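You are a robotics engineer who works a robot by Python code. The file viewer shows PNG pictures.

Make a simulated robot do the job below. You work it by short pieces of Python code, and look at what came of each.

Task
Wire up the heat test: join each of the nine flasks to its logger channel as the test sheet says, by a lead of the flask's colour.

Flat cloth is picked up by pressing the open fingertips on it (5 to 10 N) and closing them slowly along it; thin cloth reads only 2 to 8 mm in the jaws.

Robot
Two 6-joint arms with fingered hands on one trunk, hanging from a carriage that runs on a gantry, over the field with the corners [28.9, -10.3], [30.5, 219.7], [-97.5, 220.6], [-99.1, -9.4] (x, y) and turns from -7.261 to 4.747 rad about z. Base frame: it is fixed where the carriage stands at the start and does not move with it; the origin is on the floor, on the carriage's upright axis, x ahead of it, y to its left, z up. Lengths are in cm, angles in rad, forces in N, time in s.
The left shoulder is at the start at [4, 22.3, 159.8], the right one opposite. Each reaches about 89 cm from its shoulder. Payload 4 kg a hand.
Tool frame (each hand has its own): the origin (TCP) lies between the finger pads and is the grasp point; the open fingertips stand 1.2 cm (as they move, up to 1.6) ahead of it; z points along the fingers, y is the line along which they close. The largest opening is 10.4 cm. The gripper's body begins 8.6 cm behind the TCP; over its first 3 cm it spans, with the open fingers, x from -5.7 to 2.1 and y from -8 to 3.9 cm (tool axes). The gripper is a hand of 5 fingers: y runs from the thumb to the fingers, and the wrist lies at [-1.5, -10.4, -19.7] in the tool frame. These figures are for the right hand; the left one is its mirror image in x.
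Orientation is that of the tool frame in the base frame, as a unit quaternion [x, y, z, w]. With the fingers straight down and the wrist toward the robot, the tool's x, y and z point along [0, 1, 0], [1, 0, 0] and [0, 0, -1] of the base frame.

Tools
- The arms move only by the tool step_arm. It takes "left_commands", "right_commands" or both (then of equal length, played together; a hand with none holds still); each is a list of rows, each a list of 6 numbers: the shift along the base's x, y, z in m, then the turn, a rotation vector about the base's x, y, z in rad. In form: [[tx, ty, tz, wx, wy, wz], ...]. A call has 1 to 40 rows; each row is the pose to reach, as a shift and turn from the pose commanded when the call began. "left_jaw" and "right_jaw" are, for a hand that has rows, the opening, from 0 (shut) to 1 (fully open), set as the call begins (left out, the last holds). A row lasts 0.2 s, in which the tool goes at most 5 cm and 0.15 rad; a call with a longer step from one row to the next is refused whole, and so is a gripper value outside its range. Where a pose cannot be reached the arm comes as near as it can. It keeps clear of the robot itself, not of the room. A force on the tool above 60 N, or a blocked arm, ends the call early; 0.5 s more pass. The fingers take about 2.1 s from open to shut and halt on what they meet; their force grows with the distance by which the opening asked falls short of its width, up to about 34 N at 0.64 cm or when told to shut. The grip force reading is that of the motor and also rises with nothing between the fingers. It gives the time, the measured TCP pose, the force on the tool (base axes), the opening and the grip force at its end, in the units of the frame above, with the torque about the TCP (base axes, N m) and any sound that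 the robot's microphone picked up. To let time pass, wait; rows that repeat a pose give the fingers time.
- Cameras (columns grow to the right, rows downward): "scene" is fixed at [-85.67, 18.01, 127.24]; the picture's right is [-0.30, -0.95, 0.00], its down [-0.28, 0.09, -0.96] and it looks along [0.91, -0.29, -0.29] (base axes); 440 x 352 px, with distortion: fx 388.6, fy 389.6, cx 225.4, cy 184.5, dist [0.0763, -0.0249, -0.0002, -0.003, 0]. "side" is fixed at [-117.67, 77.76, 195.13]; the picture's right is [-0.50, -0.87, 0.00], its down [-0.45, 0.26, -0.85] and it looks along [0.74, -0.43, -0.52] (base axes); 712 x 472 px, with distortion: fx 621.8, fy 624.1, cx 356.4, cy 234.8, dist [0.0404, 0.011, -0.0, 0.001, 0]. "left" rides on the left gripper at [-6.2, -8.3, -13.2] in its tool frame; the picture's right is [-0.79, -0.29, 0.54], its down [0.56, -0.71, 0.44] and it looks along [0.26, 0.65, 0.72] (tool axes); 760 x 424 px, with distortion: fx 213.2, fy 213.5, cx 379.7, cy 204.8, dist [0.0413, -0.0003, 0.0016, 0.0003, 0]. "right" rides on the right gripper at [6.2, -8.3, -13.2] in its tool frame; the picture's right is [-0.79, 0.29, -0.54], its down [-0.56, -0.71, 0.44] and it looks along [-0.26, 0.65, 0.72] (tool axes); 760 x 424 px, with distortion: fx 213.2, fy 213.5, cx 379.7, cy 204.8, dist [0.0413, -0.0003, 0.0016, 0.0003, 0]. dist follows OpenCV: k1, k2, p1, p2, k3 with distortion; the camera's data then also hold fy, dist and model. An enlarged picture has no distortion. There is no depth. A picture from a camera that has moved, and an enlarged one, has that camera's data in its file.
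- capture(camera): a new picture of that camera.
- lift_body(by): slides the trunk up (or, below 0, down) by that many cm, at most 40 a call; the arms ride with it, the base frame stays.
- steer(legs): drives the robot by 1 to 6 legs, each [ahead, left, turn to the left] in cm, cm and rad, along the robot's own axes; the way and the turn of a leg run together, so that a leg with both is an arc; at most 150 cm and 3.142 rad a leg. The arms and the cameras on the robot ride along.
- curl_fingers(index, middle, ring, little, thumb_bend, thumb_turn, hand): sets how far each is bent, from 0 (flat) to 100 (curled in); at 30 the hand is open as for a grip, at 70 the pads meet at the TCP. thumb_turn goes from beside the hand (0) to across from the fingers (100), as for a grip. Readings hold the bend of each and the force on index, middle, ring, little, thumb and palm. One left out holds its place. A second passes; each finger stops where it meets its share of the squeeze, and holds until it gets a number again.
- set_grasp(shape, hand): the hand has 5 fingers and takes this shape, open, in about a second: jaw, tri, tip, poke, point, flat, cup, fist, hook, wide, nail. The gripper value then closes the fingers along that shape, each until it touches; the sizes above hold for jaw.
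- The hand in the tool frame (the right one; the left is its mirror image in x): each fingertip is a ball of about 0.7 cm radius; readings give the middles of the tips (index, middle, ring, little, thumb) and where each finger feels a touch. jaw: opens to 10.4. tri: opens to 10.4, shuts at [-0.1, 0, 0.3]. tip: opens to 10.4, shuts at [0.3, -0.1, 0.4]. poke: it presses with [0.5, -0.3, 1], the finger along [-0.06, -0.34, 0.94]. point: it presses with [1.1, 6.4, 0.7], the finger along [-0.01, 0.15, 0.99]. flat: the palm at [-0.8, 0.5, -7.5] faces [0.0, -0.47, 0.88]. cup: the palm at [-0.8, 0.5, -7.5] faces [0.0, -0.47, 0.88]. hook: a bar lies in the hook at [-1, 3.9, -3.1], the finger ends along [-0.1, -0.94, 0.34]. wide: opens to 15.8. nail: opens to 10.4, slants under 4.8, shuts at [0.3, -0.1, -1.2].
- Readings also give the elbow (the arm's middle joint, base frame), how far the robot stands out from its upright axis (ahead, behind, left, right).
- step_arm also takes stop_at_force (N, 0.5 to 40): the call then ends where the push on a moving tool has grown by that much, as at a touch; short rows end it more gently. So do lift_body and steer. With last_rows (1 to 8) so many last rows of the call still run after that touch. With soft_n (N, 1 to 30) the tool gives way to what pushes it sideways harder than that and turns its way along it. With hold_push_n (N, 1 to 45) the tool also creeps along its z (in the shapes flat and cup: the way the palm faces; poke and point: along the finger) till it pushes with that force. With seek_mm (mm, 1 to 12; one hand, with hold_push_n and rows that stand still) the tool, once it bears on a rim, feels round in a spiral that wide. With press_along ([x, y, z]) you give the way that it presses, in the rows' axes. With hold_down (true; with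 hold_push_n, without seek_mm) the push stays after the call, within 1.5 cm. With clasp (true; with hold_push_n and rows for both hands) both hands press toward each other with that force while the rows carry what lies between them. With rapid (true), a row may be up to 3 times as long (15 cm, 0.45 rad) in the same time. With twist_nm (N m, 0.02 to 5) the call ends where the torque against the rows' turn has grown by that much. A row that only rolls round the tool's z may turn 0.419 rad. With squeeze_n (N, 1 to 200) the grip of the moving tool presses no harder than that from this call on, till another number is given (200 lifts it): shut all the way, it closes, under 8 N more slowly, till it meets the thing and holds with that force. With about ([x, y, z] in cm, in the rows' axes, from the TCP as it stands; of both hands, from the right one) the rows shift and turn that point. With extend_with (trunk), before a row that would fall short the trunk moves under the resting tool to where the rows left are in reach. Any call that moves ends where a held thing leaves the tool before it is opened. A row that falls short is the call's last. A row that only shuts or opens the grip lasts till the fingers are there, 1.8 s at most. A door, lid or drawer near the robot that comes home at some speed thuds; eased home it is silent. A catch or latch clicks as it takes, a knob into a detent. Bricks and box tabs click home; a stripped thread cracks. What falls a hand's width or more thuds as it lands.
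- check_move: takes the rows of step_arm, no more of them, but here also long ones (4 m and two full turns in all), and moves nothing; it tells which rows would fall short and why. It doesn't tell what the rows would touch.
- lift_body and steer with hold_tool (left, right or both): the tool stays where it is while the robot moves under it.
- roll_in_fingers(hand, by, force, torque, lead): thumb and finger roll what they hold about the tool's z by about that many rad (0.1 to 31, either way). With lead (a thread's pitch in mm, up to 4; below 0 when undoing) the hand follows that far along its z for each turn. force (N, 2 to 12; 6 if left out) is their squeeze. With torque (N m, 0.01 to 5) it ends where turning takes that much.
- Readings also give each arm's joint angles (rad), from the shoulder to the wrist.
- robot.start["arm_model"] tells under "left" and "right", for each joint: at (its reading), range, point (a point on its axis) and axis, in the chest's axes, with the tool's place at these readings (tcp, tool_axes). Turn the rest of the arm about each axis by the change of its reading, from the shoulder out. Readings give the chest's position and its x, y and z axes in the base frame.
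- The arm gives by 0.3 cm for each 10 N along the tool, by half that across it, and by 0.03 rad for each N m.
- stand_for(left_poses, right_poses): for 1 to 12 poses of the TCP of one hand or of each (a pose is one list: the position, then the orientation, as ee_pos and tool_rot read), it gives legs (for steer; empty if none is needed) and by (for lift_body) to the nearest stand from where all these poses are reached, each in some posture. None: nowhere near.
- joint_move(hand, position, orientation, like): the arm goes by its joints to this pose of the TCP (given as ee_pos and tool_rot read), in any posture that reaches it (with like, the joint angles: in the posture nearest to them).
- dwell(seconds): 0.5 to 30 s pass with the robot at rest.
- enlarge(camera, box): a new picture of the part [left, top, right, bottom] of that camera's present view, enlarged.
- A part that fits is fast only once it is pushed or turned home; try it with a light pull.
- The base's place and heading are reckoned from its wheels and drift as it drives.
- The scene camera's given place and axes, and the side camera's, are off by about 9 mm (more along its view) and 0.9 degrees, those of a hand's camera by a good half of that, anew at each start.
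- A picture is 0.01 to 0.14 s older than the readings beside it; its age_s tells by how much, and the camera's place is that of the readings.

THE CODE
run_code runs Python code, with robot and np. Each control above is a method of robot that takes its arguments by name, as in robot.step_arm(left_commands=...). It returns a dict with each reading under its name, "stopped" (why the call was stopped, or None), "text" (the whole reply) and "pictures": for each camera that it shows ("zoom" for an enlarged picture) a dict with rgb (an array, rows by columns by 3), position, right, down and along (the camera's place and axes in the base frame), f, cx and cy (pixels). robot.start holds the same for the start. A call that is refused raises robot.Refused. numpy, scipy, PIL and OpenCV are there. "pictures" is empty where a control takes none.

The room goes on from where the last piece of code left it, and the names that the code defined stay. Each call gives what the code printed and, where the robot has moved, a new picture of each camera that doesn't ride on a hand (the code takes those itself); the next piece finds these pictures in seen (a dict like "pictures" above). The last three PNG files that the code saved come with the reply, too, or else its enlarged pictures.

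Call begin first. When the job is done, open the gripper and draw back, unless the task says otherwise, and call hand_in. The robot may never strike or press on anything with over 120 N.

Request:
begin()

```text
The code runs in /workdir/runs/start0.
time_s: 0.0
left_ee_pos: [48.74, 38.61, 112.63]
left_tool_rot: [0.707, 0.708, 0.0, 0.0]
left_force: [-0.1, 0.1, -0.2]
left_ft_torque: [-0.02, 0.0, 0.0]
left_width: 10.36
left_finger_force: 0.1
left_shape: jaw
left_bend: [30.0, 30.0, 30.0, 30.0, 30.0, 98.0]
left_finger forces: [0.1, 0.1, 0.1, 0.0, 0.0, 0.0]
left_fingertips: [[-1.23, 5.76, 0.27], [1.07, 5.82, 0.34], [3.12, 5.93, 0.01], [5.47, 5.48, -1.8], [0.03, -5.92, 0.23]]
left_joint angles: [0.0, 0.394, 0.0, 1.805, 0.344, -1.143, 0.099]
left_elbow: [6.85, 35.51, 128.09]
right_ee_pos: [21.55, -31.36, 112.6]
right_tool_rot: [0.707, 0.707, 0.0, 0.001]
right_force: [-0.5, 1.0, 0.3]
right_ft_torque: [0.0, 0.0, 0.01]
right_width: 10.37
right_finger_force: 0.0
right_shape: jaw
right_bend: [30.0, 30.0, 30.0, 30.0, 30.0, 98.0]
right_finger forces: [0.0, 0.0, 0.0, 0.0, 0.0, 0.0]
right_fingertips: [[1.16, 5.79, 0.26], [-1.08, 5.89, 0.36], [-3.15, 5.92, 0.05], [-5.52, 5.56, -1.87], [-0.07, -5.94, 0.21]]
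right_joint angles: [-0.918, 0.339, 0.0, 2.395, 0.003, -0.829, 0.337]
right_elbow: [-19.94, -33.63, 137.71]
trunk travel left (down, up): [-77.1, 2.9]
robot x, y, heading: [0.19, 0.14, 0.002]
stands out: [56.3, 27.4, 44.9, 40.3]
chest position: [0.04, -0.08, 159.81]
chest axes: [[1.0, 0.0, 0.0], [0.0, 1.0, 0.0], [0.0, 0.0, 1.0]]
at 0 s; pictures: scene, side
```

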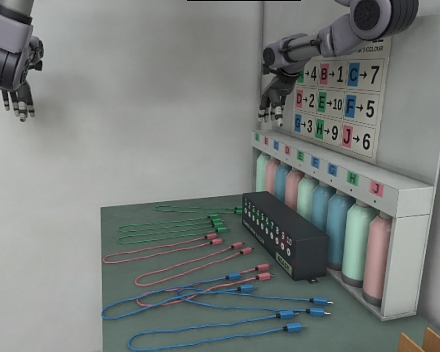

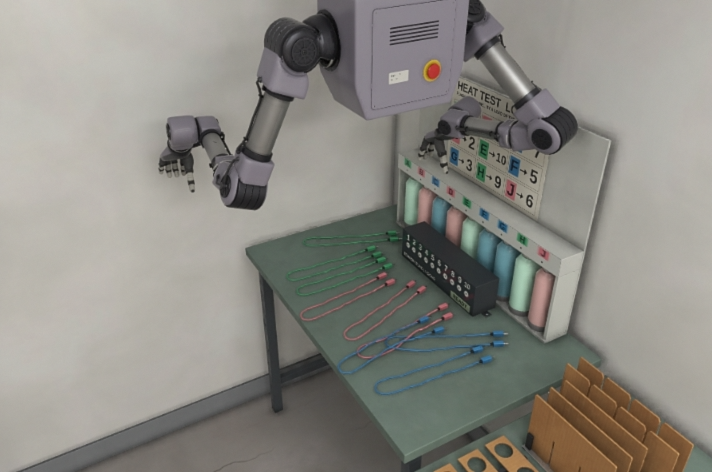

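```python
from PIL import Image
import json
print(robot.start.keys())
print(robot.start['arm_model'])
def save(p,name,scale=1):
    im=Image.fromarray(p['rgb'])
    if scale!=1: im=im.resize((int(im.width*scale),int(im.height*scale)),Image.LANCZOS)
    im.save(name)
a=robot.enlarge(camera='side',box=[380,60,620,260])
save(a['pictures']['zoom'],'a.png')
print({k:v for k,v in a['pictures']['zoom'].items() if k!='rgb'}, a['pictures']['zoom']['rgb'].shape)
a=robot.enlarge(camera='side',box=[270,200,570,420])
save(a['pictures']['zoom'],'b.png')
a=robot.enlarge(camera='scene',box=[230,20,440,320])
save(a['pictures']['zoom'],'c.png')
```

```text
dict_keys(['stopped', 'text', 'time_s', 'left_ee_pos', 'left_tool_rot', 'left_force', 'left_ft_torque', 'left_width', 'left_finger_force', 'left_shape', 'left_bend', 'left_finger forces', 'left_fingertips', 'left_joint angles', 'left_elbow', 'right_ee_pos', 'right_tool_rot', 'right_force', 'right_ft_torque', 'right_width', 'right_finger_force', 'right_shape', 'right_bend', 'right_finger forces', 'right_fingertips', 'right_joint angles', 'right_elbow', 'trunk travel left (down, up)', 'robot x, y, heading', 'stands out', 'chest position', 'chest axes', 'pictures', 'arm_model'])
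{'left': {'at': [-0.00087, 0.39427, 0.0, 1.80537, 0.34331, -1.14302, 0.09879], 'range': [[-1.15192, 2.96706], [-0.40143, 2.56563], [0.0, 0.0], [0.03491, 2.51327], [-2.86234, 2.86234], [-2.00713, 2.00713], [-3.00197, 3.00197]], 'point': [[4.0, 15.24, 0.0], [4.0, 22.3, 0.0], [3.99, 26.26, -9.53], [7.0, 35.52, -31.77], [17.32, 35.77, -32.38], [38.24, 40.12, -27.52], [41.55, 40.12, -31.91]], 'axis': [[0.0, -1.0, 0.0], [1.0, 0.0, -0.0009], [0.0, 0.0, 0.0], [-0.0003, -0.9233, -0.3841], [-0.9728, 0.0893, -0.2137], [-0.0783, -0.9952, -0.0593], [-0.6019, -0.0003, 0.7985]], 'slides': [False, False, False, False, False, False, False], 'tcp': [48.69, 38.62, -47.24], 'tool_axes': [[-0.0004, 1.0, 0.0], [1.0, 0.0004, 0.0001], [0.0001, 0.0, -1.0]]}, 'right': {'at': [-0.91857, 0.33842, 0.0, 2.39407, 0.00279, -0.82938, 0.33632], 'range': [[-1.15192, 2.96706], [-0.40143, 2.56563], [0.0, 0.0], [0.03491, 2.51327], [-2.86234, 2.86234], [-2.00713, 2.00713], [-3.00197, 3.00197]], 'point': [[4.0, -15.23, 0.0], [4.0, -22.3, 0.0], [-3.74, -25.73, -5.91], [-19.96, -33.72, -22.11], [-10.64, -32.0, -26.24], [11.22, -32.79, -27.52], [14.53, -32.79, -31.92]], 'axis': [[0.0, -1.0, 0.0], [-0.607, 0.0, 0.7947], [0.0, 0.0, 0.0], [0.2638, -0.9433, 0.2015], [0.9624, 0.2434, -0.1203], [0.2636, -0.9439, 0.1987], [0.6018, -0.0001, -0.7987]], 'slides': [False, False, False, False, False, False, False], 'tcp': [21.66, -31.29, -47.25], 'tool_axes': [[-0.0001, 1.0, -0.0001], [1.0, 0.0001, 0.0], [0.0, -0.0001, -1.0]]}}
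{'position': array([-117.67,   77.76,  195.13]), 'right': array([-0.5  , -0.866,  0.   ]), 'down': array([-0.4498,  0.2597, -0.8546]), 'along': array([ 0.7401, -0.4273, -0.5193]), 'f': 1485.3, 'cx': 15.8, 'cy': 414.5, 'age_s': 0.042} (475, 712, 3)
at 0 s; pictures: a.png, b.png, c.png
```

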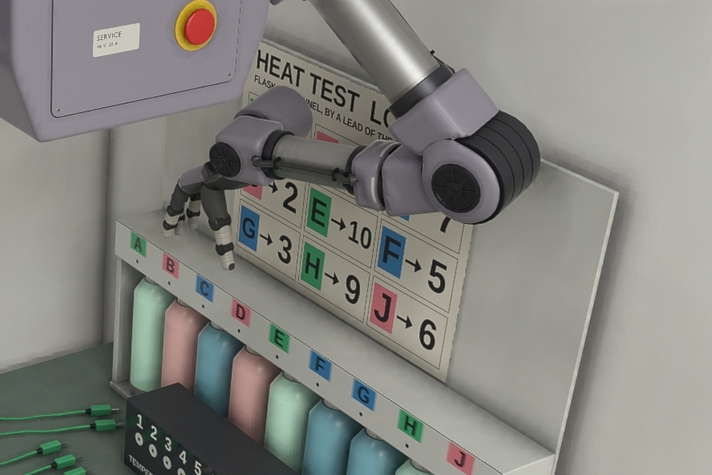

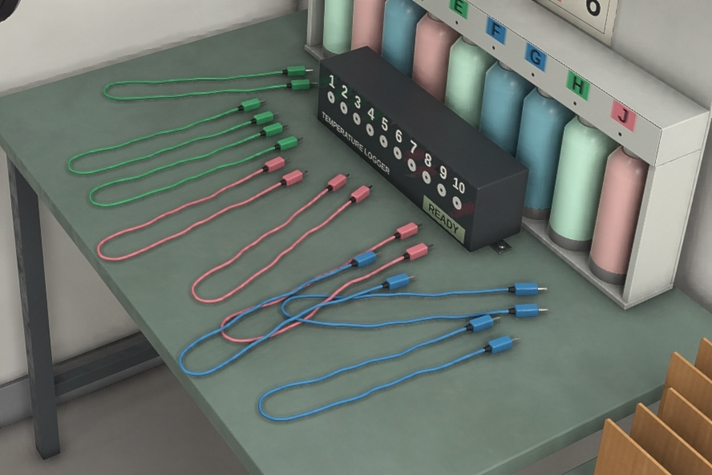

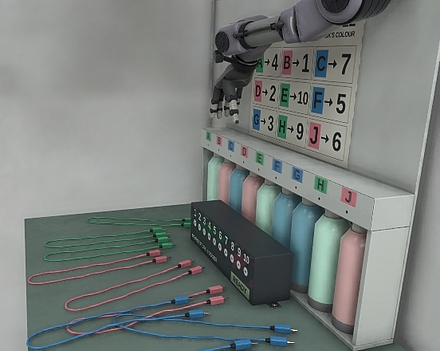

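```python
for c in ['left','right']:
    a=robot.capture(camera=c)
    p=a['pictures'][c]
    print({k:v for k,v in p.items() if k!='rgb'})
    save(p,c+'.png',1.5)
a=robot.enlarge(camera='scene',box=[280,20,410,170])
save(a['pictures']['zoom'],'c.png',2)
print({k:v for k,v in seen['side'].items() if k!='rgb'}) if 'seen' in globals() and 'side' in seen else None
print({k:v for k,v in robot.start['pictures']['side'].items() if k!='rgb'})
print({k:v for k,v in robot.start['pictures']['scene'].items() if k!='rgb'})
```

```text
{'position': array([ 40.48,  32.37, 125.78]), 'right': array([-0.2883, -0.7893, -0.5421]), 'down': array([-0.707 ,  0.5573, -0.4354]), 'along': array([ 0.6458,  0.2577, -0.7187]), 'f': 213.2, 'cx': 379.7, 'cy': 204.8, 'fy': 213.5, 'dist': array([ 0.0413, -0.0003,  0.0016,  0.0003,  0.    ]), 'model': 'radial', 'age_s': 0.028}
{'position': array([ 13.31, -25.06, 125.99]), 'right': array([ 0.2885, -0.7884,  0.5435]), 'down': array([-0.7059, -0.5586, -0.4356]), 'along': array([ 0.6469, -0.2579, -0.7176]), 'f': 213.2, 'cx': 379.7, 'cy': 204.8, 'fy': 213.5, 'dist': array([ 0.0413, -0.0003,  0.0016,  0.0003,  0.    ]), 'model': 'radial', 'age_s': 0.046}
{'position': array([-117.67,   77.76,  195.13]), 'right': array([-0.5  , -0.866,  0.   ]), 'down': array([-0.4498,  0.2597, -0.8546]), 'along': array([ 0.7401, -0.4273, -0.5193]), 'f': 621.8, 'cx': 356.4, 'cy': 234.8, 'fy': 624.1, 'dist': array([ 0.0404,  0.011 , -0.    ,  0.001 ,  0.    ]), 'model': 'radial', 'age_s': 0.042}
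{'position': array([-117.67,   77.76,  195.13]), 'right': array([-0.5  , -0.866,  0.   ]), 'down': array([-0.4498,  0.2597, -0.8546]), 'along': array([ 0.7401, -0.4273, -0.5193]), 'f': 621.8, 'cx': 356.4, 'cy': 234.8, 'fy': 624.1, 'dist': array([ 0.0404,  0.011 , -0.    ,  0.001 ,  0.    ]), 'model': 'radial', 'age_s': 0.042}
{'position': array([-85.67,  18.01, 127.24]), 'right': array([-0.2991, -0.9542,  0.    ]), 'down': array([-0.2787,  0.0873, -0.9564]), 'along': array([ 0.9126, -0.286 , -0.292 ]), 'f': 388.6, 'cx': 225.4, 'cy': 184.5, 'fy': 389.6, 'dist': array([ 0.0763, -0.0249, -0.0002, -0.003 ,  0.    ]), 'model': 'radial', 'age_s': 0.042}
at 0 s; pictures: left.png, right.png, c.png
```

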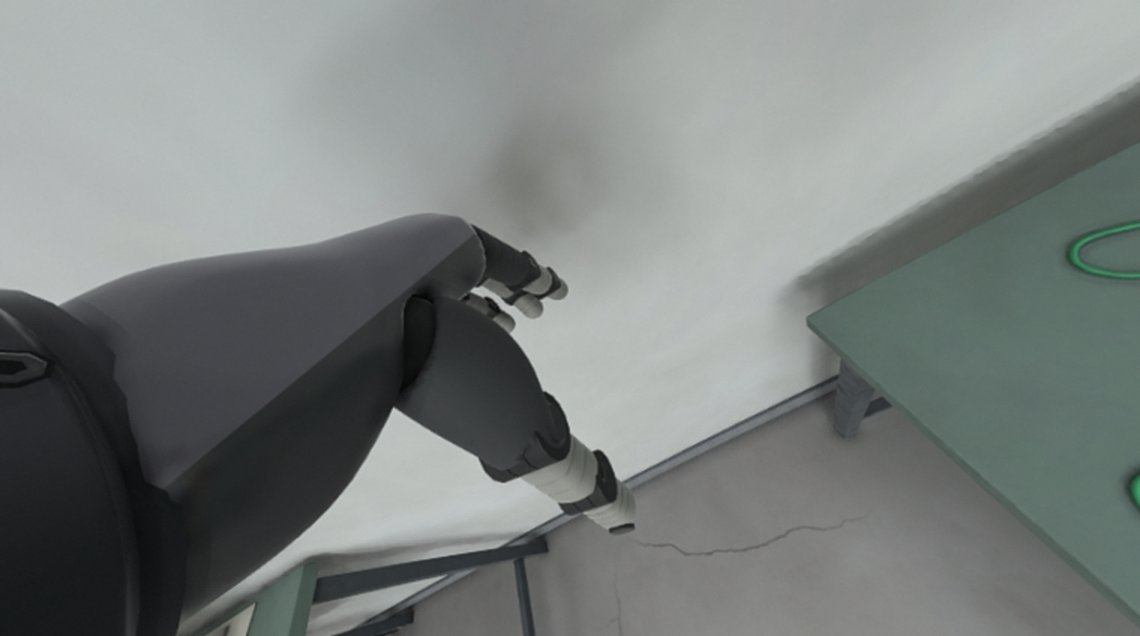

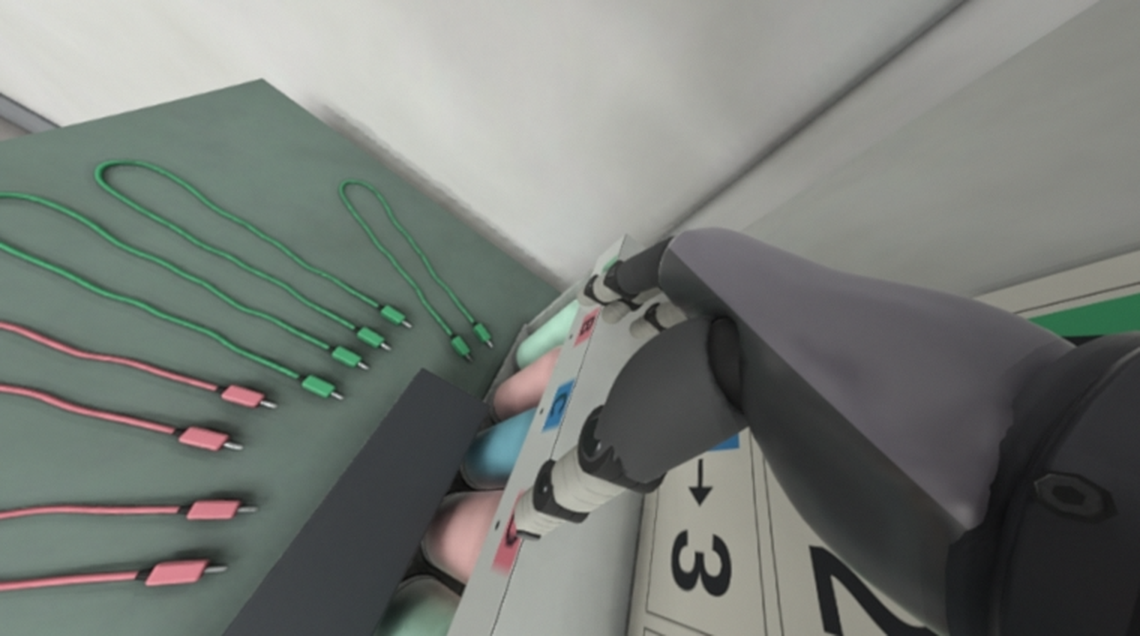

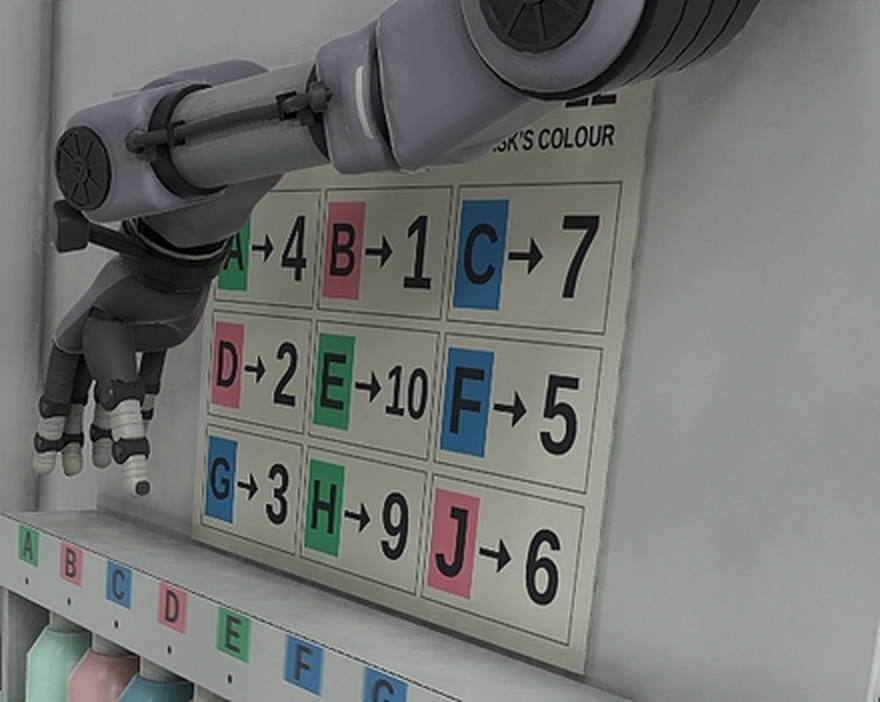

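```python
import cv2
from scipy.spatial.transform import Rotation as Rot
def Kd(p):
    K=np.array([[p['f'],0,p['cx']],[0,p.get('fy',p['f']),p['cy']],[0,0,1.]])
    d=np.array(p.get('dist',np.zeros(5)),float)
    return K,d
def Rc(p): return np.array([p['right'],p['down'],p['along']],float)
def ray(p,u,v):
    K,d=Kd(p)
    x=cv2.undistortPointsIter(np.array([[[u,v]]],float),K,d,None,None,(3,50,1e-9))[0,0]
    r=Rc(p).T@np.array([x[0],x[1],1.]); return np.array(p['position'],float),r/np.linalg.norm(r)
def proj(p,X):
    K,d=Kd(p); X=np.atleast_2d(np.array(X,float))
    Xc=(X-p['position'])@Rc(p).T
    uv,_=cv2.projectPoints(Xc,np.zeros(3),np.zeros(3),K,d)
    return uv[:,0,:].squeeze()
def tri(*obs):
    A=np.zeros((3,3));b=np.zeros(3);rs=[]
    for p,u,v in obs:
        o,r=ray(p,u,v);M=np.eye(3)-np.outer(r,r);A+=M;b+=M@o;rs.append((o,M))
    X=np.linalg.solve(A,b)
    return X,[round(float(np.linalg.norm(M@(X-o))),2) for o,M in rs]
def onz(p,u,v,z):
    o,r=ray(p,u,v); return o+r*(z-o[2])/r[2]
def onplane(p,u,v,P,n):
    o,r=ray(p,u,v); return o+r*np.dot(np.array(P)-o,n)/np.dot(r,n)
def cap(c): return robot.capture(camera=c)['pictures'][c]
def zoom(c,box): return robot.enlarge(camera=c,box=[int(b) for b in box])['pictures']['zoom']
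np.set_printoptions(precision=2,suppress=True,linewidth=150)
S0=robot.start['pictures']['side'];C0=robot.start['pictures']['scene'];R0=cap('right')
Z1=zoom('side',[385,150,595,350]);save(Z1,'a.png',1.5)
Z2=zoom('scene',[230,120,440,330]);save(Z2,'b.png',2.4)
print(Z1['rgb'].shape,Z2['rgb'].shape)
```

```text
(475, 712, 3) (351, 440, 3)
at 0 s; pictures: a.png, b.png
```

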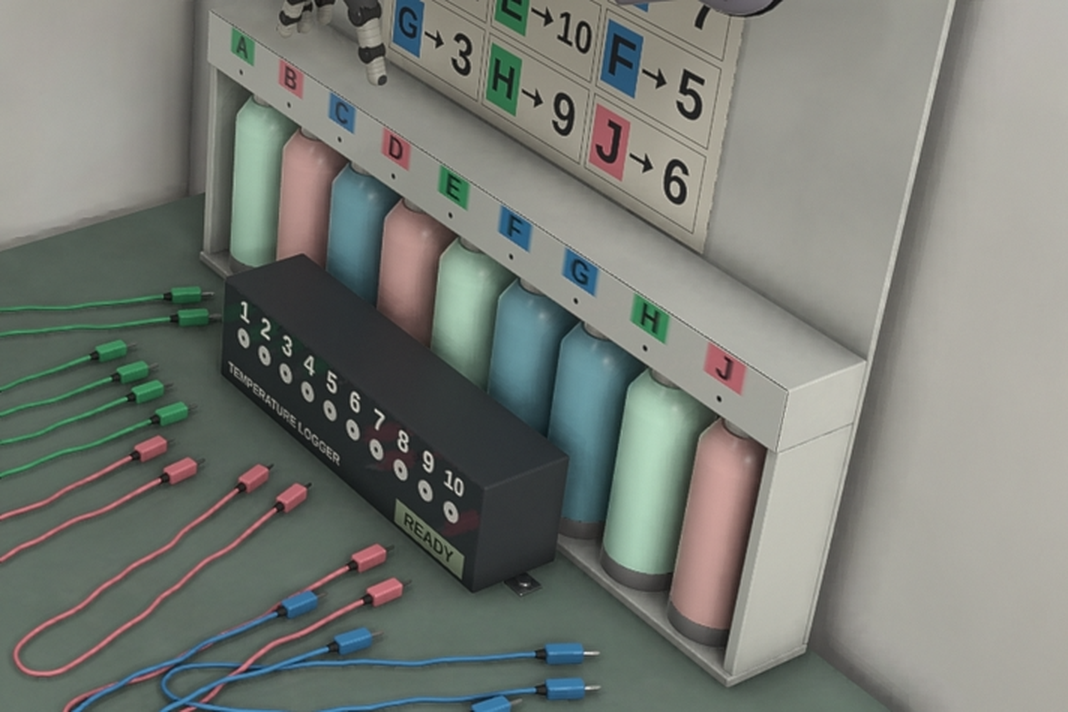

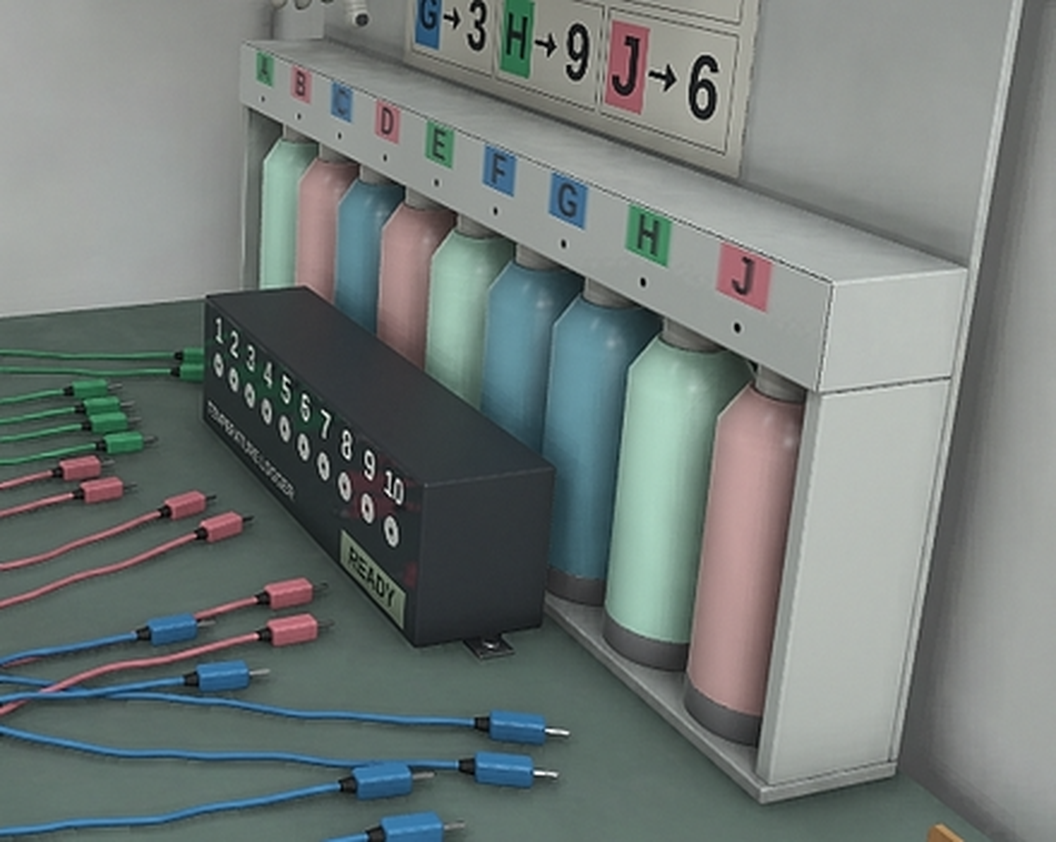

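```python
def T(a,b): return tri((Z1,a[0]/1.5,a[1]/1.5),(Z2,b[0]/2.4,b[1]/2.4))
pts={'A':((241,73),(262,98)),'B':((288,105),(299,116)),'C':((340,139),(339,136)),'E':((451,214),(436,183)),'G':((576,300),(563,243)),'J':((718,398),(737,327)),
'1':((243,339),(218,365)),'5':((330,410),(285,430)),'10':((451,512),(391,531)),
'logTFR':((486,490),(423,486)),'logTBR':((568,457),(553,467)),'logBFR':((474,590),(417,645)),'logTFL':((226,278),(206,297)),'logTBL':((303,255),(304,287)),
'rackTFR':((790,390),(833,282)),'rackTBR':((864,362),(965,268)),'rackBFR':((728,686),(762,803)),'rackTFL':((210,12),(243,43)),
'blue1':((565,654),(517,727)),'blue2':((565,689),(503,770)),'red':((370,558),(290,594)),'red2':((254,478),(186,504)),'green':((172,414),(124,443))}
for k,(a,b) in pts.items(): print(k,*T(a,b))
```

```text
A [ 45.31 -35.95 100.23] [1.16, 1.16]
B [ 37.65 -36.28 100.01] [1.07, 1.07]
C [ 29.41 -36.34  99.99] [1.1, 1.1]
E [ 13.28 -36.62  99.8 ] [1.0, 1.0]
G [ -3.02 -36.83  99.67] [0.81, 0.81]
J [-18.93 -37.5   99.16] [0.59, 0.59]
1 [ 27.81 -25.45  82.04] [1.19, 1.19]
5 [ 14.27 -25.77  81.76] [1.19, 1.19]
10 [ -3.23 -25.73  81.78] [1.05, 1.05]
logTFR [ -7.02 -25.77  86.55] [0.99, 0.99]
logTBR [ -5.84 -35.63  85.82] [0.92, 0.92]
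logBFR [ -6.77 -26.12  75.57] [1.12, 1.12]
logTFL [ 31.61 -25.77  86.69] [1.23, 1.23]
logTBL [ 31.8  -34.76  86.58] [1.23, 1.23]
rackTFR [-25.27 -37.67 103.58] [0.54, 0.54]
rackTBR [-25.02 -45.92 103.36] [0.38, 0.38]
rackBFR [-24.01 -38.97  72.72] [0.94, 0.94]
rackTFL [ 51.84 -36.5  104.16] [1.09, 1.09]
blue1 [-17.27 -27.02  75.97] [1.03, 1.03]
blue2 [-20.68 -24.1   76.05] [1.04, 1.04]
red [  0.06 -20.25  76.6 ] [1.15, 1.15]
red2 [ 14.38 -17.97  76.87] [1.18, 1.18]
green [ 26.68 -17.01  76.82] [1.27, 1.27]
at 0 s; pictures: none, as the robot has not moved
```

```python
import time
for nm,uv in {'tblFarFront':(246,247),'tblNearFront':(404,458),'tblNearBack':(601,358)}.items(): print(nm,onz(S0,*uv,74.5))
print('R0 corner',onz(R0,262/1.5,79/1.5,75))
print('board top right',onplane(S0,611,139,[0,-46,0],[0,1,0]))
r=robot.steer(legs=[[0,20,0],[-20,15,0]])
print(r['text'])
```

```text
tblFarFront [66.88 17.31 74.5 ]
tblNearFront [-38.22  19.04  74.5 ]
tblNearBack [-37.33 -47.7   74.5 ]
R0 corner [61.19 21.78 75.  ]
board top right [-26.05 -46.   136.25]
time_s: 3.2
left_ee_pos: [29.56, 73.4, 112.64]
left_tool_rot: [0.711, 0.703, 0.0, -0.001]
left_force: [-0.4, 0.1, -0.6]
left_ft_torque: [0.02, -0.02, 0.01]
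left_width: 10.36
left_finger_force: 0.1
left_shape: jaw
left_bend: [30.0, 30.0, 30.0, 30.0, 30.0, 98.0]
left_finger forces: [0.0, 0.0, 0.0, 0.0, 0.0, 0.1]
left_fingertips: [[-1.23, 5.76, 0.27], [1.07, 5.82, 0.34], [3.12, 5.93, 0.01], [5.47, 5.48, -1.8], [0.03, -5.92, 0.23]]
left_joint angles: [-0.002, 0.394, 0.0, 1.805, 0.344, -1.143, 0.099]
left_elbow: [-12.31, 70.99, 127.95]
right_ee_pos: [1.78, 3.79, 112.59]
right_tool_rot: [0.711, 0.703, 0.0, 0.0]
right_force: [-0.1, 0.3, 0.1]
right_ft_torque: [0.01, 0.02, 0.02]
right_width: 10.4
right_finger_force: 0.0
right_shape: jaw
right_bend: [30.0, 30.0, 30.0, 30.0, 30.0, 98.0]
right_finger forces: [0.1, 0.0, 0.1, 0.0, 0.1, 0.0]
right_fingertips: [[1.16, 5.79, 0.26], [-1.08, 5.89, 0.36], [-3.15, 5.92, 0.05], [-5.52, 5.56, -1.87], [-0.07, -5.94, 0.21]]
right_joint angles: [-0.918, 0.339, 0.0, 2.395, 0.003, -0.829, 0.337]
right_elbow: [-40.0, 1.75, 137.62]
trunk travel left (down, up): [-77.1, 2.9]
robot x, y, heading: [-19.99, 35.34, -0.01]
stands out: [56.3, 27.4, 44.9, 40.3]
chest position: [-19.63, 35.16, 159.8]
chest axes: [[0.9999, -0.0108, 0.0], [0.0108, 0.9999, 0.0001], [0.0, -0.0001, 1.0]]
at 3 s; pictures: scene, side
```

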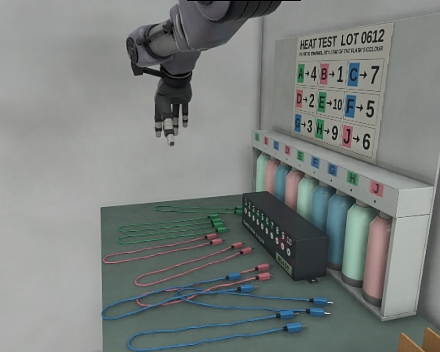

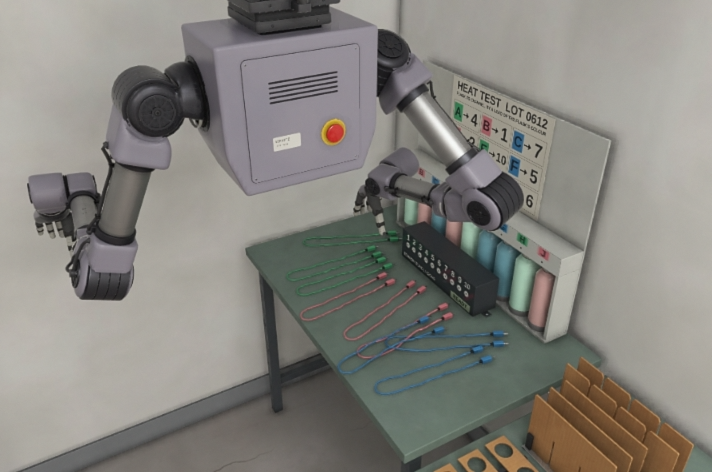

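```python
save(zoom('scene',[285,20,400,170]),'a.png',2)
save(zoom('side',[290,290,520,410]),'b.png',1.6)
save(zoom('side',[280,220,430,320]),'c.png',1.6)
AM=robot.start['arm_model']
def fk(hand,q):
    m=AM[hand]; R=np.eye(3); t=np.zeros(3); pts=[]
    for i in range(7):
        a=np.array(m['axis'][i]); p=np.array(m['point'][i]); pts.append(R@p+t)
        if np.linalg.norm(a)<0.5: continue
        Ri=Rot.from_rotvec(a/np.linalg.norm(a)*(q[i]-m['at'][i])).as_matrix()
        t=t+R@(p-Ri@p); R=R@Ri
    return R@np.array(m['tcp'])+t, R@np.array(m['tool_axes']).T, pts
from scipy.optimize import least_squares
IDX=[0,1,3,4,5,6]
def ik(hand,P,R,chest,head,q0=None):
    Rh=Rot.from_euler('z',head).as_matrix(); Pc=Rh.T@(np.array(P)-chest); Rt=Rh.T@R
    m=AM[hand]; lo=np.array([m['range'][i][0] for i in IDX]);hi=np.array([m['range'][i][1] for i in IDX])
    q=np.array(m['at'] if q0 is None else q0,float)
    def f(x):
        q[IDX]=x; p,Rr,_=fk(hand,q); return np.r_[(p-Pc),30*Rot.from_matrix(Rr@Rt.T).as_rotvec()]
    s=least_squares(f,np.clip(q[IDX],lo+1e-3,hi-1e-3),bounds=(lo,hi),max_nfev=40); q[IDX]=s.x
    return q.copy(),np.linalg.norm(s.fun),np.min(np.minimum(s.x-lo,hi-s.x))
def ori(hand,tilt,yaw=0):
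    # plug axis along -y turned by yaw about z; fingers lean forward by tilt (deg)
    t=np.radians(tilt); z=np.array([0,-np.sin(t),-np.cos(t)]); y=np.array([1.,0,0]) if hand=='left' else np.array([-1.,0,0])
    return Rot.from_euler('z',yaw,degrees=True).as_matrix()@np.array([np.cross(y,z),y,z]).T
for hand,chest,head in [('left',[-16,28,132],-2.1),('left',[-20,30,132],-1.57),('left',[-25,25,132],-1.2),('right',[28,20,132],-1.57),('right',[28,20,132],-1.0)]:
    print(hand,chest,head)
    for P in [[45,-33,100],[13,-33,100],[-19,-33,100],[28,-23,82],[-3,-23,82],[44,-25,76],[-22,-18,76],[10,-5,76]]:
        q,e,mg=ik(hand,P,ori(hand,25),np.array(chest),head); print('  ',P,q,round(e,2),round(mg,2))
```

```text
left [-16, 28, 132] -2.1
   [45, -33, 100] [-0.66  1.47  0.    1.24  0.77 -0.99  2.45] 9.15 0.49
   [13, -33, 100] [-0.07  0.72  0.    2.05 -0.04 -2.01  2.27] 0.23 0.0
   [-19, -33, 100] [ 0.51 -0.3   0.    1.42 -1.09 -1.88  2.02] 0.0 0.1
   [28, -23, 82] [-0.79  0.94  0.    1.83  0.01 -1.29  2.85] 0.0 0.15
   [-3, -23, 82] [-0.1  -0.11  0.    1.68 -0.87 -1.58  2.23] 0.0 0.29
   [44, -25, 76] [-0.66  0.9   0.    1.19  0.04 -0.74  2.72] 0.0 0.28
   [-22, -18, 76] [ 0.13 -0.4   0.    1.06 -1.15 -1.48  2.61] 2.56 0.0
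   [10, -5, 76] [-0.73 -0.05  0.    1.88 -0.85 -1.28  2.52] 0.0 0.35
left [-20, 30, 132] -1.57
   [45, -33, 100] [ 0.73  0.52  0.    0.95 -0.15 -1.19  1.48] 0.0 0.82
   [13, -33, 100] [ 0.57 -0.11  0.    1.39 -0.76 -1.54  1.61] 0.0 0.29
   [-19, -33, 100] [ 1.24 -0.4   0.    0.03 -0.75 -1.35  2.27] 13.28 0.0
   [28, -23, 82] [ 0.17  0.24  0.    1.35 -0.46 -1.16  1.83] 0.0 0.64
   [-3, -23, 82] [ 0.19 -0.4   0.    1.21 -1.14 -1.21  2.05] 1.63 0.0
   [44, -25, 76] [ 0.53  0.43  0.    0.45 -0.41 -0.57  1.88] 0.0 0.42
   [-22, -18, 76] [ 0.55 -0.4   0.    0.03 -1.54 -0.97  3.  ] 13.1 0.0
   [10, -5, 76] [-0.36 -0.22  0.    1.68 -0.98 -1.03  2.01] 0.0 0.18
left [-25, 25, 132] -1.2
   [45, -33, 100] [ 1.24  0.16  0.    0.09 -0.5  -0.73  1.49] 0.5 0.06
   [13, -33, 100] [ 0.64 -0.4   0.    1.18 -0.89 -1.33  1.49] 0.41 0.0
   [-19, -33, 100] [ 1.27 -0.4   0.    0.03 -0.36 -1.08  1.74] 26.72 0.0
   [28, -23, 82] [ 0.4  -0.03  0.    1.08 -0.62 -0.94  1.58] 0.0 0.37
   [-3, -23, 82] [ 0.21 -0.4   0.    0.95 -1.26 -0.78  2.05] 10.3 0.0
   [44, -25, 76] [ 0.85  0.2   0.    0.03 -0.89 -0.33  2.01] 3.71 0.0
   [-22, -18, 76] [ 0.03 -0.4   0.    0.61 -2.14 -0.56  3.  ] 17.86 0.0
   [10, -5, 76] [-0.29 -0.33  0.    1.61 -0.98 -0.8   1.67] 0.0 0.07
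right [28, 20, 132] -1.57
   [45, -33, 100] [ 1.3  -0.4   0.    0.03 -0.32 -1.38  2.09] 30.65 0.0
   [13, -33, 100] [ 0.43 -0.4   0.    1.56 -0.96 -1.63  1.57] 8.24 0.0
   [-19, -33, 100] [ 0.29  0.31  0.    1.79 -0.34 -1.66  1.59] 0.0 0.34
   [28, -23, 82] [ 0.01 -0.4   0.    0.9  -1.63 -0.85  2.69] 17.99 0.0
   [-3, -23, 82] [-0.13 -0.2   0.    1.71 -0.88 -1.21  1.82] 0.0 0.2
   [44, -25, 76] [ 0.46 -0.4   0.    0.1  -1.67 -0.72  3.  ] 23.26 0.0
   [-22, -18, 76] [-0.28  0.35  0.    1.57 -0.43 -1.02  2.05] 0.0 0.75
   [10, -5, 76] [-0.66 -0.4   0.    1.63 -1.43 -0.73  2.4 ] 5.16 0.0
right [28, 20, 132] -1.0
   [45, -33, 100] [ 0.69 -0.4   0.    1.07 -1.04 -1.98  2.26] 7.2 0.0
   [13, -33, 100] [ 0.06  0.02  0.    2.1  -0.87 -2.01  1.84] 0.9 0.0
   [-19, -33, 100] [-0.76  1.26  0.    2.02  0.29 -1.74  3.  ] 12.01 0.0
   [28, -23, 82] [-0.09 -0.4   0.    1.55 -1.14 -1.56  2.34] 3.09 0.0
   [-3, -23, 82] [-0.69  0.38  0.    2.04 -0.43 -1.55  2.56] 0.0 0.44
   [44, -25, 76] [ 0.49 -0.4   0.    0.47 -1.04 -1.5   2.91] 6.23 0.0
   [-22, -18, 76] [-1.02  0.71  0.    1.68 -0.27 -1.07  3.  ] 2.12 0.0
   [10, -5, 76] [-0.83 -0.4   0.    1.83 -1.19 -1.12  2.62] 0.6 0.0
at 3 s; pictures: a.png, b.png, c.png
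```

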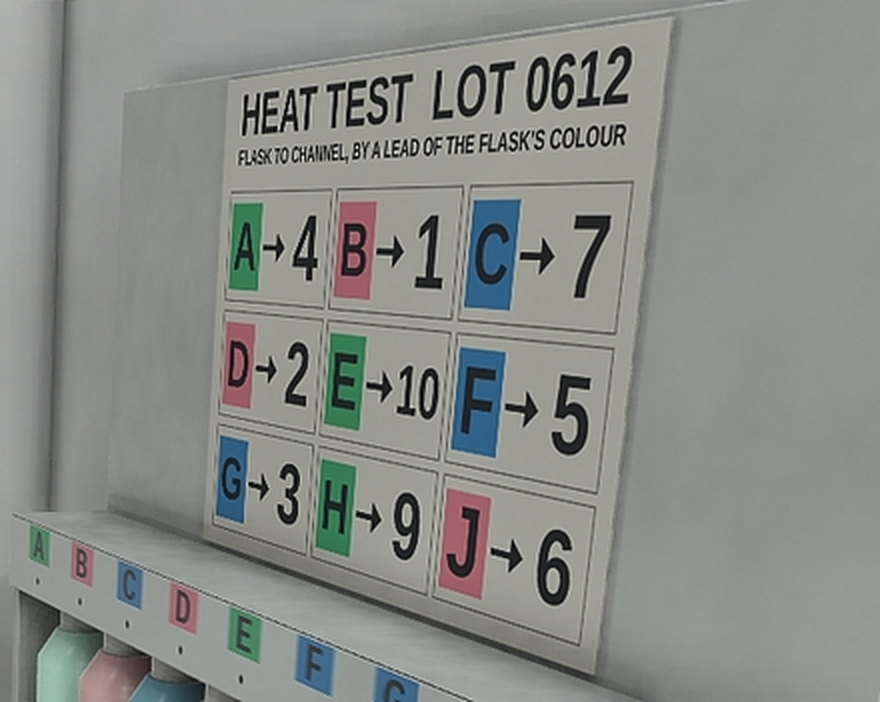

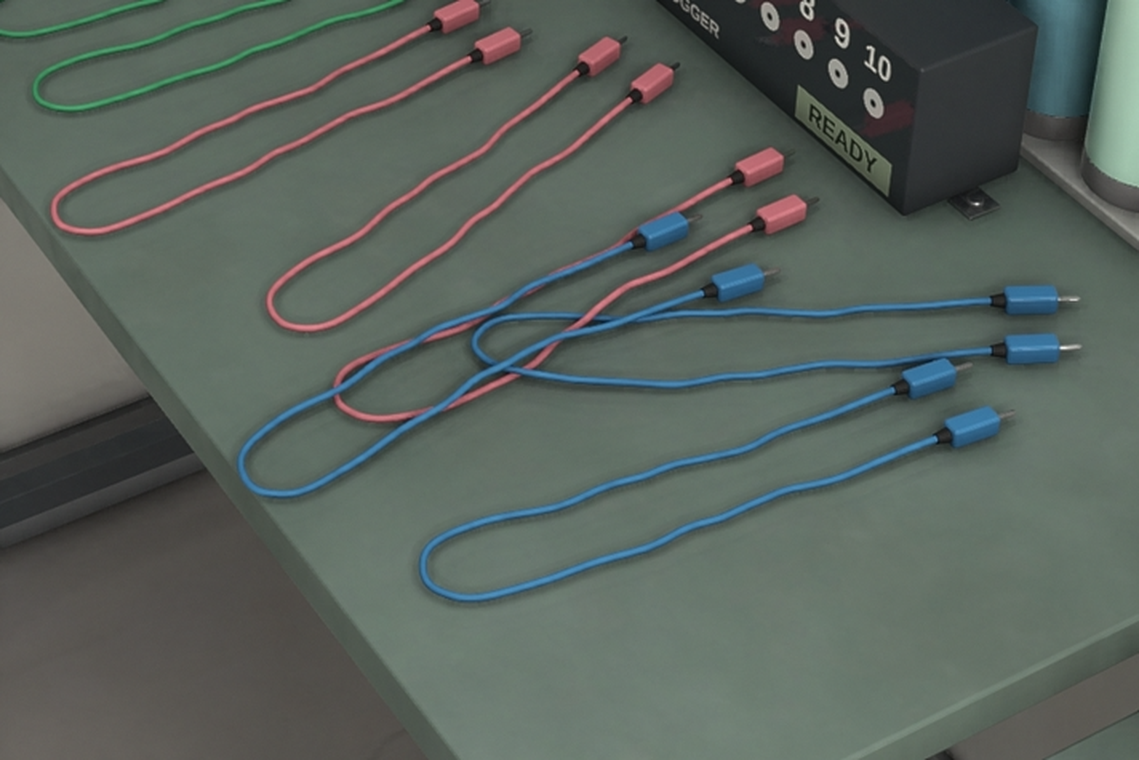

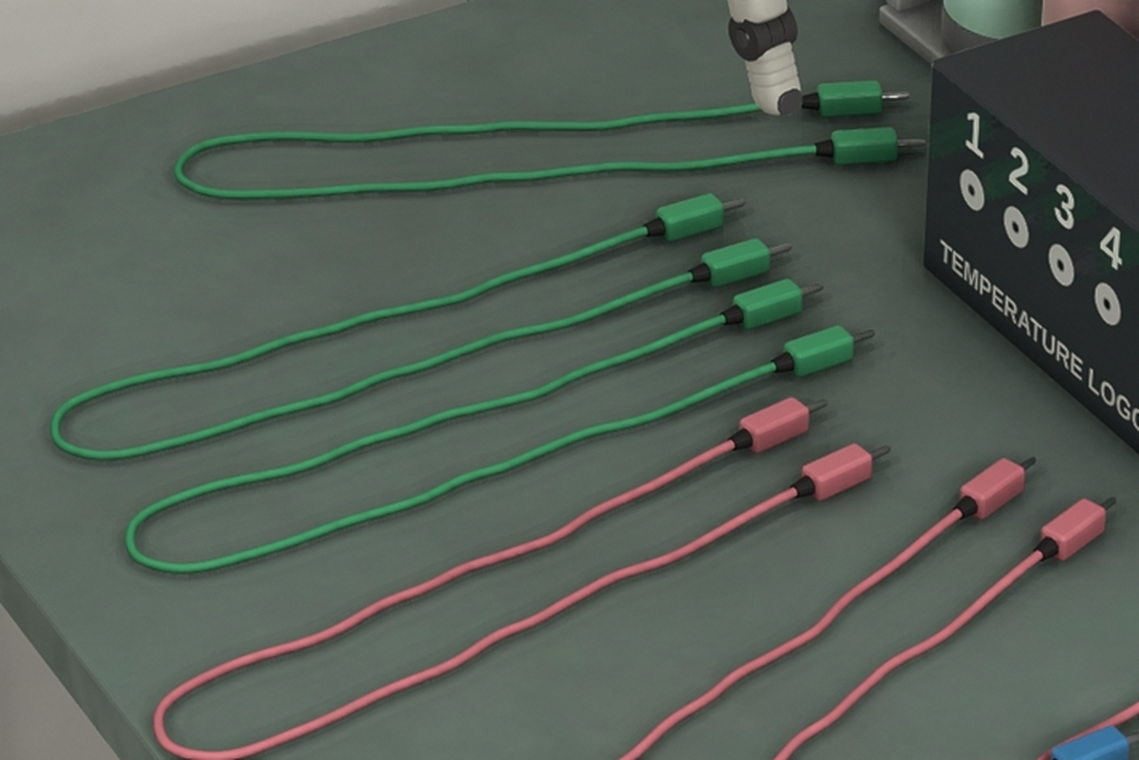

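```python
ST={'r':None}
def upd(r):
    ST['r']=r; return r
def pose(h):
    r=ST['r']; return np.array(r[h+'_ee_pos'],float),Rot.from_quat(r[h+'_tool_rot']).as_matrix()
def rows_to(h,way,step=3.0,rstep=0.12,hold=0):
    P0,R0_=pose(h); rows=[];Pa,Ra=P0,R0_
    for P,R in way:
        P=np.array(P,float); R=Ra if R is None else R
        w=Rot.from_matrix(R@Ra.T).as_rotvec()
        n=int(max(1,np.ceil(np.linalg.norm(P-Pa)/step),np.ceil(np.linalg.norm(w)/rstep)))
        for i in range(1,n+1):
            s=i/n; Ri=Rot.from_rotvec(w*s).as_matrix()@Ra
            rows.append(list((Pa+(P-Pa)*s-P0)/100)+list(Rot.from_matrix(Ri@R0_.T).as_rotvec()))
        Pa,Ra=P,R
    rows+= [rows[-1]]*hold
    return [[float(x) for x in r] for r in rows]
def brief(h='left'):
    r=ST['r']
    print(h,'t',r['time_s'],'P',np.array(r[h+'_ee_pos']),'F',r[h+'_force'],'w',r[h+'_width'],'ff',r[h+'_finger forces'],'stop',r['stopped'])
def move(h,way,step=3.0,rstep=0.12,hold=0,jaw=None,quiet=False,**kw):
    rows=rows_to(h,way,step,rstep,hold)
    assert len(rows)<=40,len(rows)
    k={h+'_commands':rows}
    if jaw is not None: k[h+'_jaw']=float(jaw)
    r=upd(robot.step_arm(**k,**kw))
    if not quiet or r['stopped']: brief(h)
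    return r
def check(h,way):
    r=robot.check_move(**{h+'_commands':rows_to(h,way,5,0.15)[:40]}); print(r['text'][:600])
r=upd(robot.steer(legs=[[0,0,-1.64]]))
print(r['text'])
```

```text
time_s: 7.4
left_ee_pos: [15.92, -15.66, 112.58]
left_tool_rot: [1.0, -0.03, 0.0, 0.0]
left_force: [-0.4, -0.3, 0.4]
left_ft_torque: [0.0, 0.0, -0.01]
left_width: 10.36
left_finger_force: 0.0
left_shape: jaw
left_bend: [30.0, 30.0, 30.0, 30.0, 30.0, 98.0]
left_finger forces: [0.1, 0.1, 0.1, 0.0, 0.0, 0.0]
left_fingertips: [[-1.23, 5.76, 0.27], [1.07, 5.82, 0.34], [3.12, 5.93, 0.01], [5.47, 5.48, -1.8], [0.03, -5.92, 0.23]]
left_joint angles: [0.0, 0.394, 0.0, 1.805, 0.342, -1.145, 0.098]
left_elbow: [15.39, 25.94, 128.26]
right_ee_pos: [-52.24, 15.63, 112.58]
right_tool_rot: [1.0, -0.03, -0.001, 0.0]
right_force: [0.1, 0.3, 1.3]
right_ft_torque: [0.0, 0.0, -0.02]
right_width: 10.4
right_finger_force: 0.1
right_shape: jaw
right_bend: [30.0, 30.0, 30.0, 30.0, 30.0, 98.0]
right_finger forces: [0.0, 0.1, 0.0, 0.0, 0.0, 0.0]
right_fingertips: [[1.16, 5.79, 0.26], [-1.08, 5.89, 0.36], [-3.15, 5.92, 0.05], [-5.52, 5.56, -1.87], [-0.07, -5.94, 0.21]]
right_joint angles: [-0.92, 0.339, 0.0, 2.395, 0.003, -0.829, 0.337]
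right_elbow: [-51.68, 57.16, 137.52]
trunk travel left (down, up): [-77.1, 2.9]
robot x, y, heading: [-19.66, 35.23, -1.63]
stands out: [56.3, 27.4, 44.9, 40.3]
chest position: [-19.62, 35.16, 159.8]
chest axes: [[-0.0619, -0.9981, 0.0], [0.9981, -0.0619, 0.0], [0.0, 0.0, 1.0]]
at 7 s; pictures: scene, side
```

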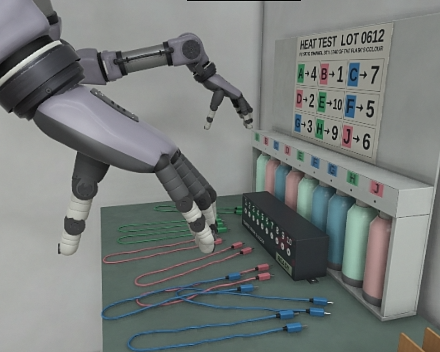

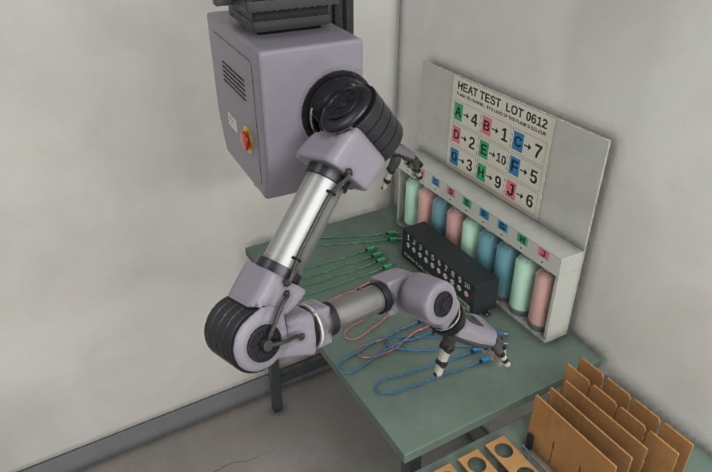

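```python
def chest():
    r=ST['r']; return np.array(r['chest position']),np.array(r['chest axes']).T
def fkw(h,q):
    c,A=chest(); p,R,pts=fk(h,q); return A@p+c,A@R,[A@x+c for x in pts]
print(fkw('left',ST['r']['left_joint angles'])[0],pose('left')[0])
p,R,pts=fkw('right',[-0.9,0.2,0,1.2,0,-0.5,0.3]); print(p,R,np.array(pts))
r=upd(robot.joint_move(hand='right',position=list(p),orientation=list(Rot.from_matrix(R).as_quat())));brief('right');print(r['right_joint angles'])
for sh in ['tri','nail','tip']:
    r=upd(robot.set_grasp(shape=sh,hand='left'))
    for j in [0.35,0.14]:
        r=move('left',[pose('left')],hold=6,jaw=j,quiet=True)
        print(sh,j,r['left_width'],r['left_bend'],r['left_fingertips'])
    save(zoom('scene',[180,50,290,140]),sh+'.png',1.5)
```

```text
[ 15.94 -15.83 112.57] [ 15.92 -15.66 112.58]
[-57.62  58.01  85.92] [[ 0.96 -0.27  0.02]
 [-0.2  -0.65  0.73]
 [-0.18 -0.71 -0.68]] [[-35.07  32.11 159.8 ]
 [-42.13  32.55 159.8 ]
 [-43.68  40.59 153.51]
 [-47.43  57.46 136.46]
 [-48.71  57.41 126.2 ]
 [-56.78  50.59 107.01]
 [-57.55  51.67 101.67]]
right t 9.7 P [-57.61  58.09  85.97] F [-0.1, 0.5, -0.1] w 10.4 ff [0.1, 0.0, 0.0, 0.1, 0.0, 0.0] stop None
[-0.897, 0.199, 0.0, 1.196, -0.005, -0.496, 0.309]
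tri 0.35 3.55 [56.0, 56.0, 95.0, 96.0, 56.0, 100.0] [[-0.84, 2.46, 0.41], [0.94, 2.58, 0.39], [2.54, -0.76, -5.46], [4.21, -1.01, -6.22], [0.01, -2.72, 0.32]]
tri 0.14 1.44 [65.0, 64.0, 95.0, 96.0, 65.0, 100.0] [[-0.7, 1.63, 0.39], [1.01, 1.43, 0.43], [2.54, -0.76, -5.46], [4.19, -0.96, -6.21], [-0.03, -1.61, 0.22]]
nail 0.35 3.65 [67.0, 93.0, 95.0, 96.0, 48.0, 100.0] [[-0.78, 2.51, -1.26], [1.0, -0.41, -4.73], [2.54, -0.76, -5.46], [4.26, -1.02, -6.03], [-0.13, -2.54, -1.37]]
nail 0.14 1.24 [73.0, 93.0, 95.0, 96.0, 50.0, 100.0] [[-0.75, 1.32, -1.16], [1.0, -0.41, -4.73], [2.54, -0.76, -5.46], [4.17, -0.97, -6.15], [-0.01, -1.51, -1.32]]
tip 0.35 3.73 [57.0, 93.0, 95.0, 96.0, 55.0, 100.0] [[-0.79, 2.41, 0.35], [1.0, -0.41, -4.73], [2.54, -0.76, -5.46], [4.17, -0.97, -6.15], [0.05, -2.65, 0.25]]
tip 0.14 1.32 [65.0, 93.0, 95.0, 96.0, 65.0, 100.0] [[-0.71, 1.33, 0.35], [1.0, -0.41, -4.73], [2.54, -0.76, -5.46], [4.17, -0.97, -6.15], [0.02, -1.51, 0.26]]
at 28 s; pictures: scene, side, tri.png, nail.png, tip.png
```

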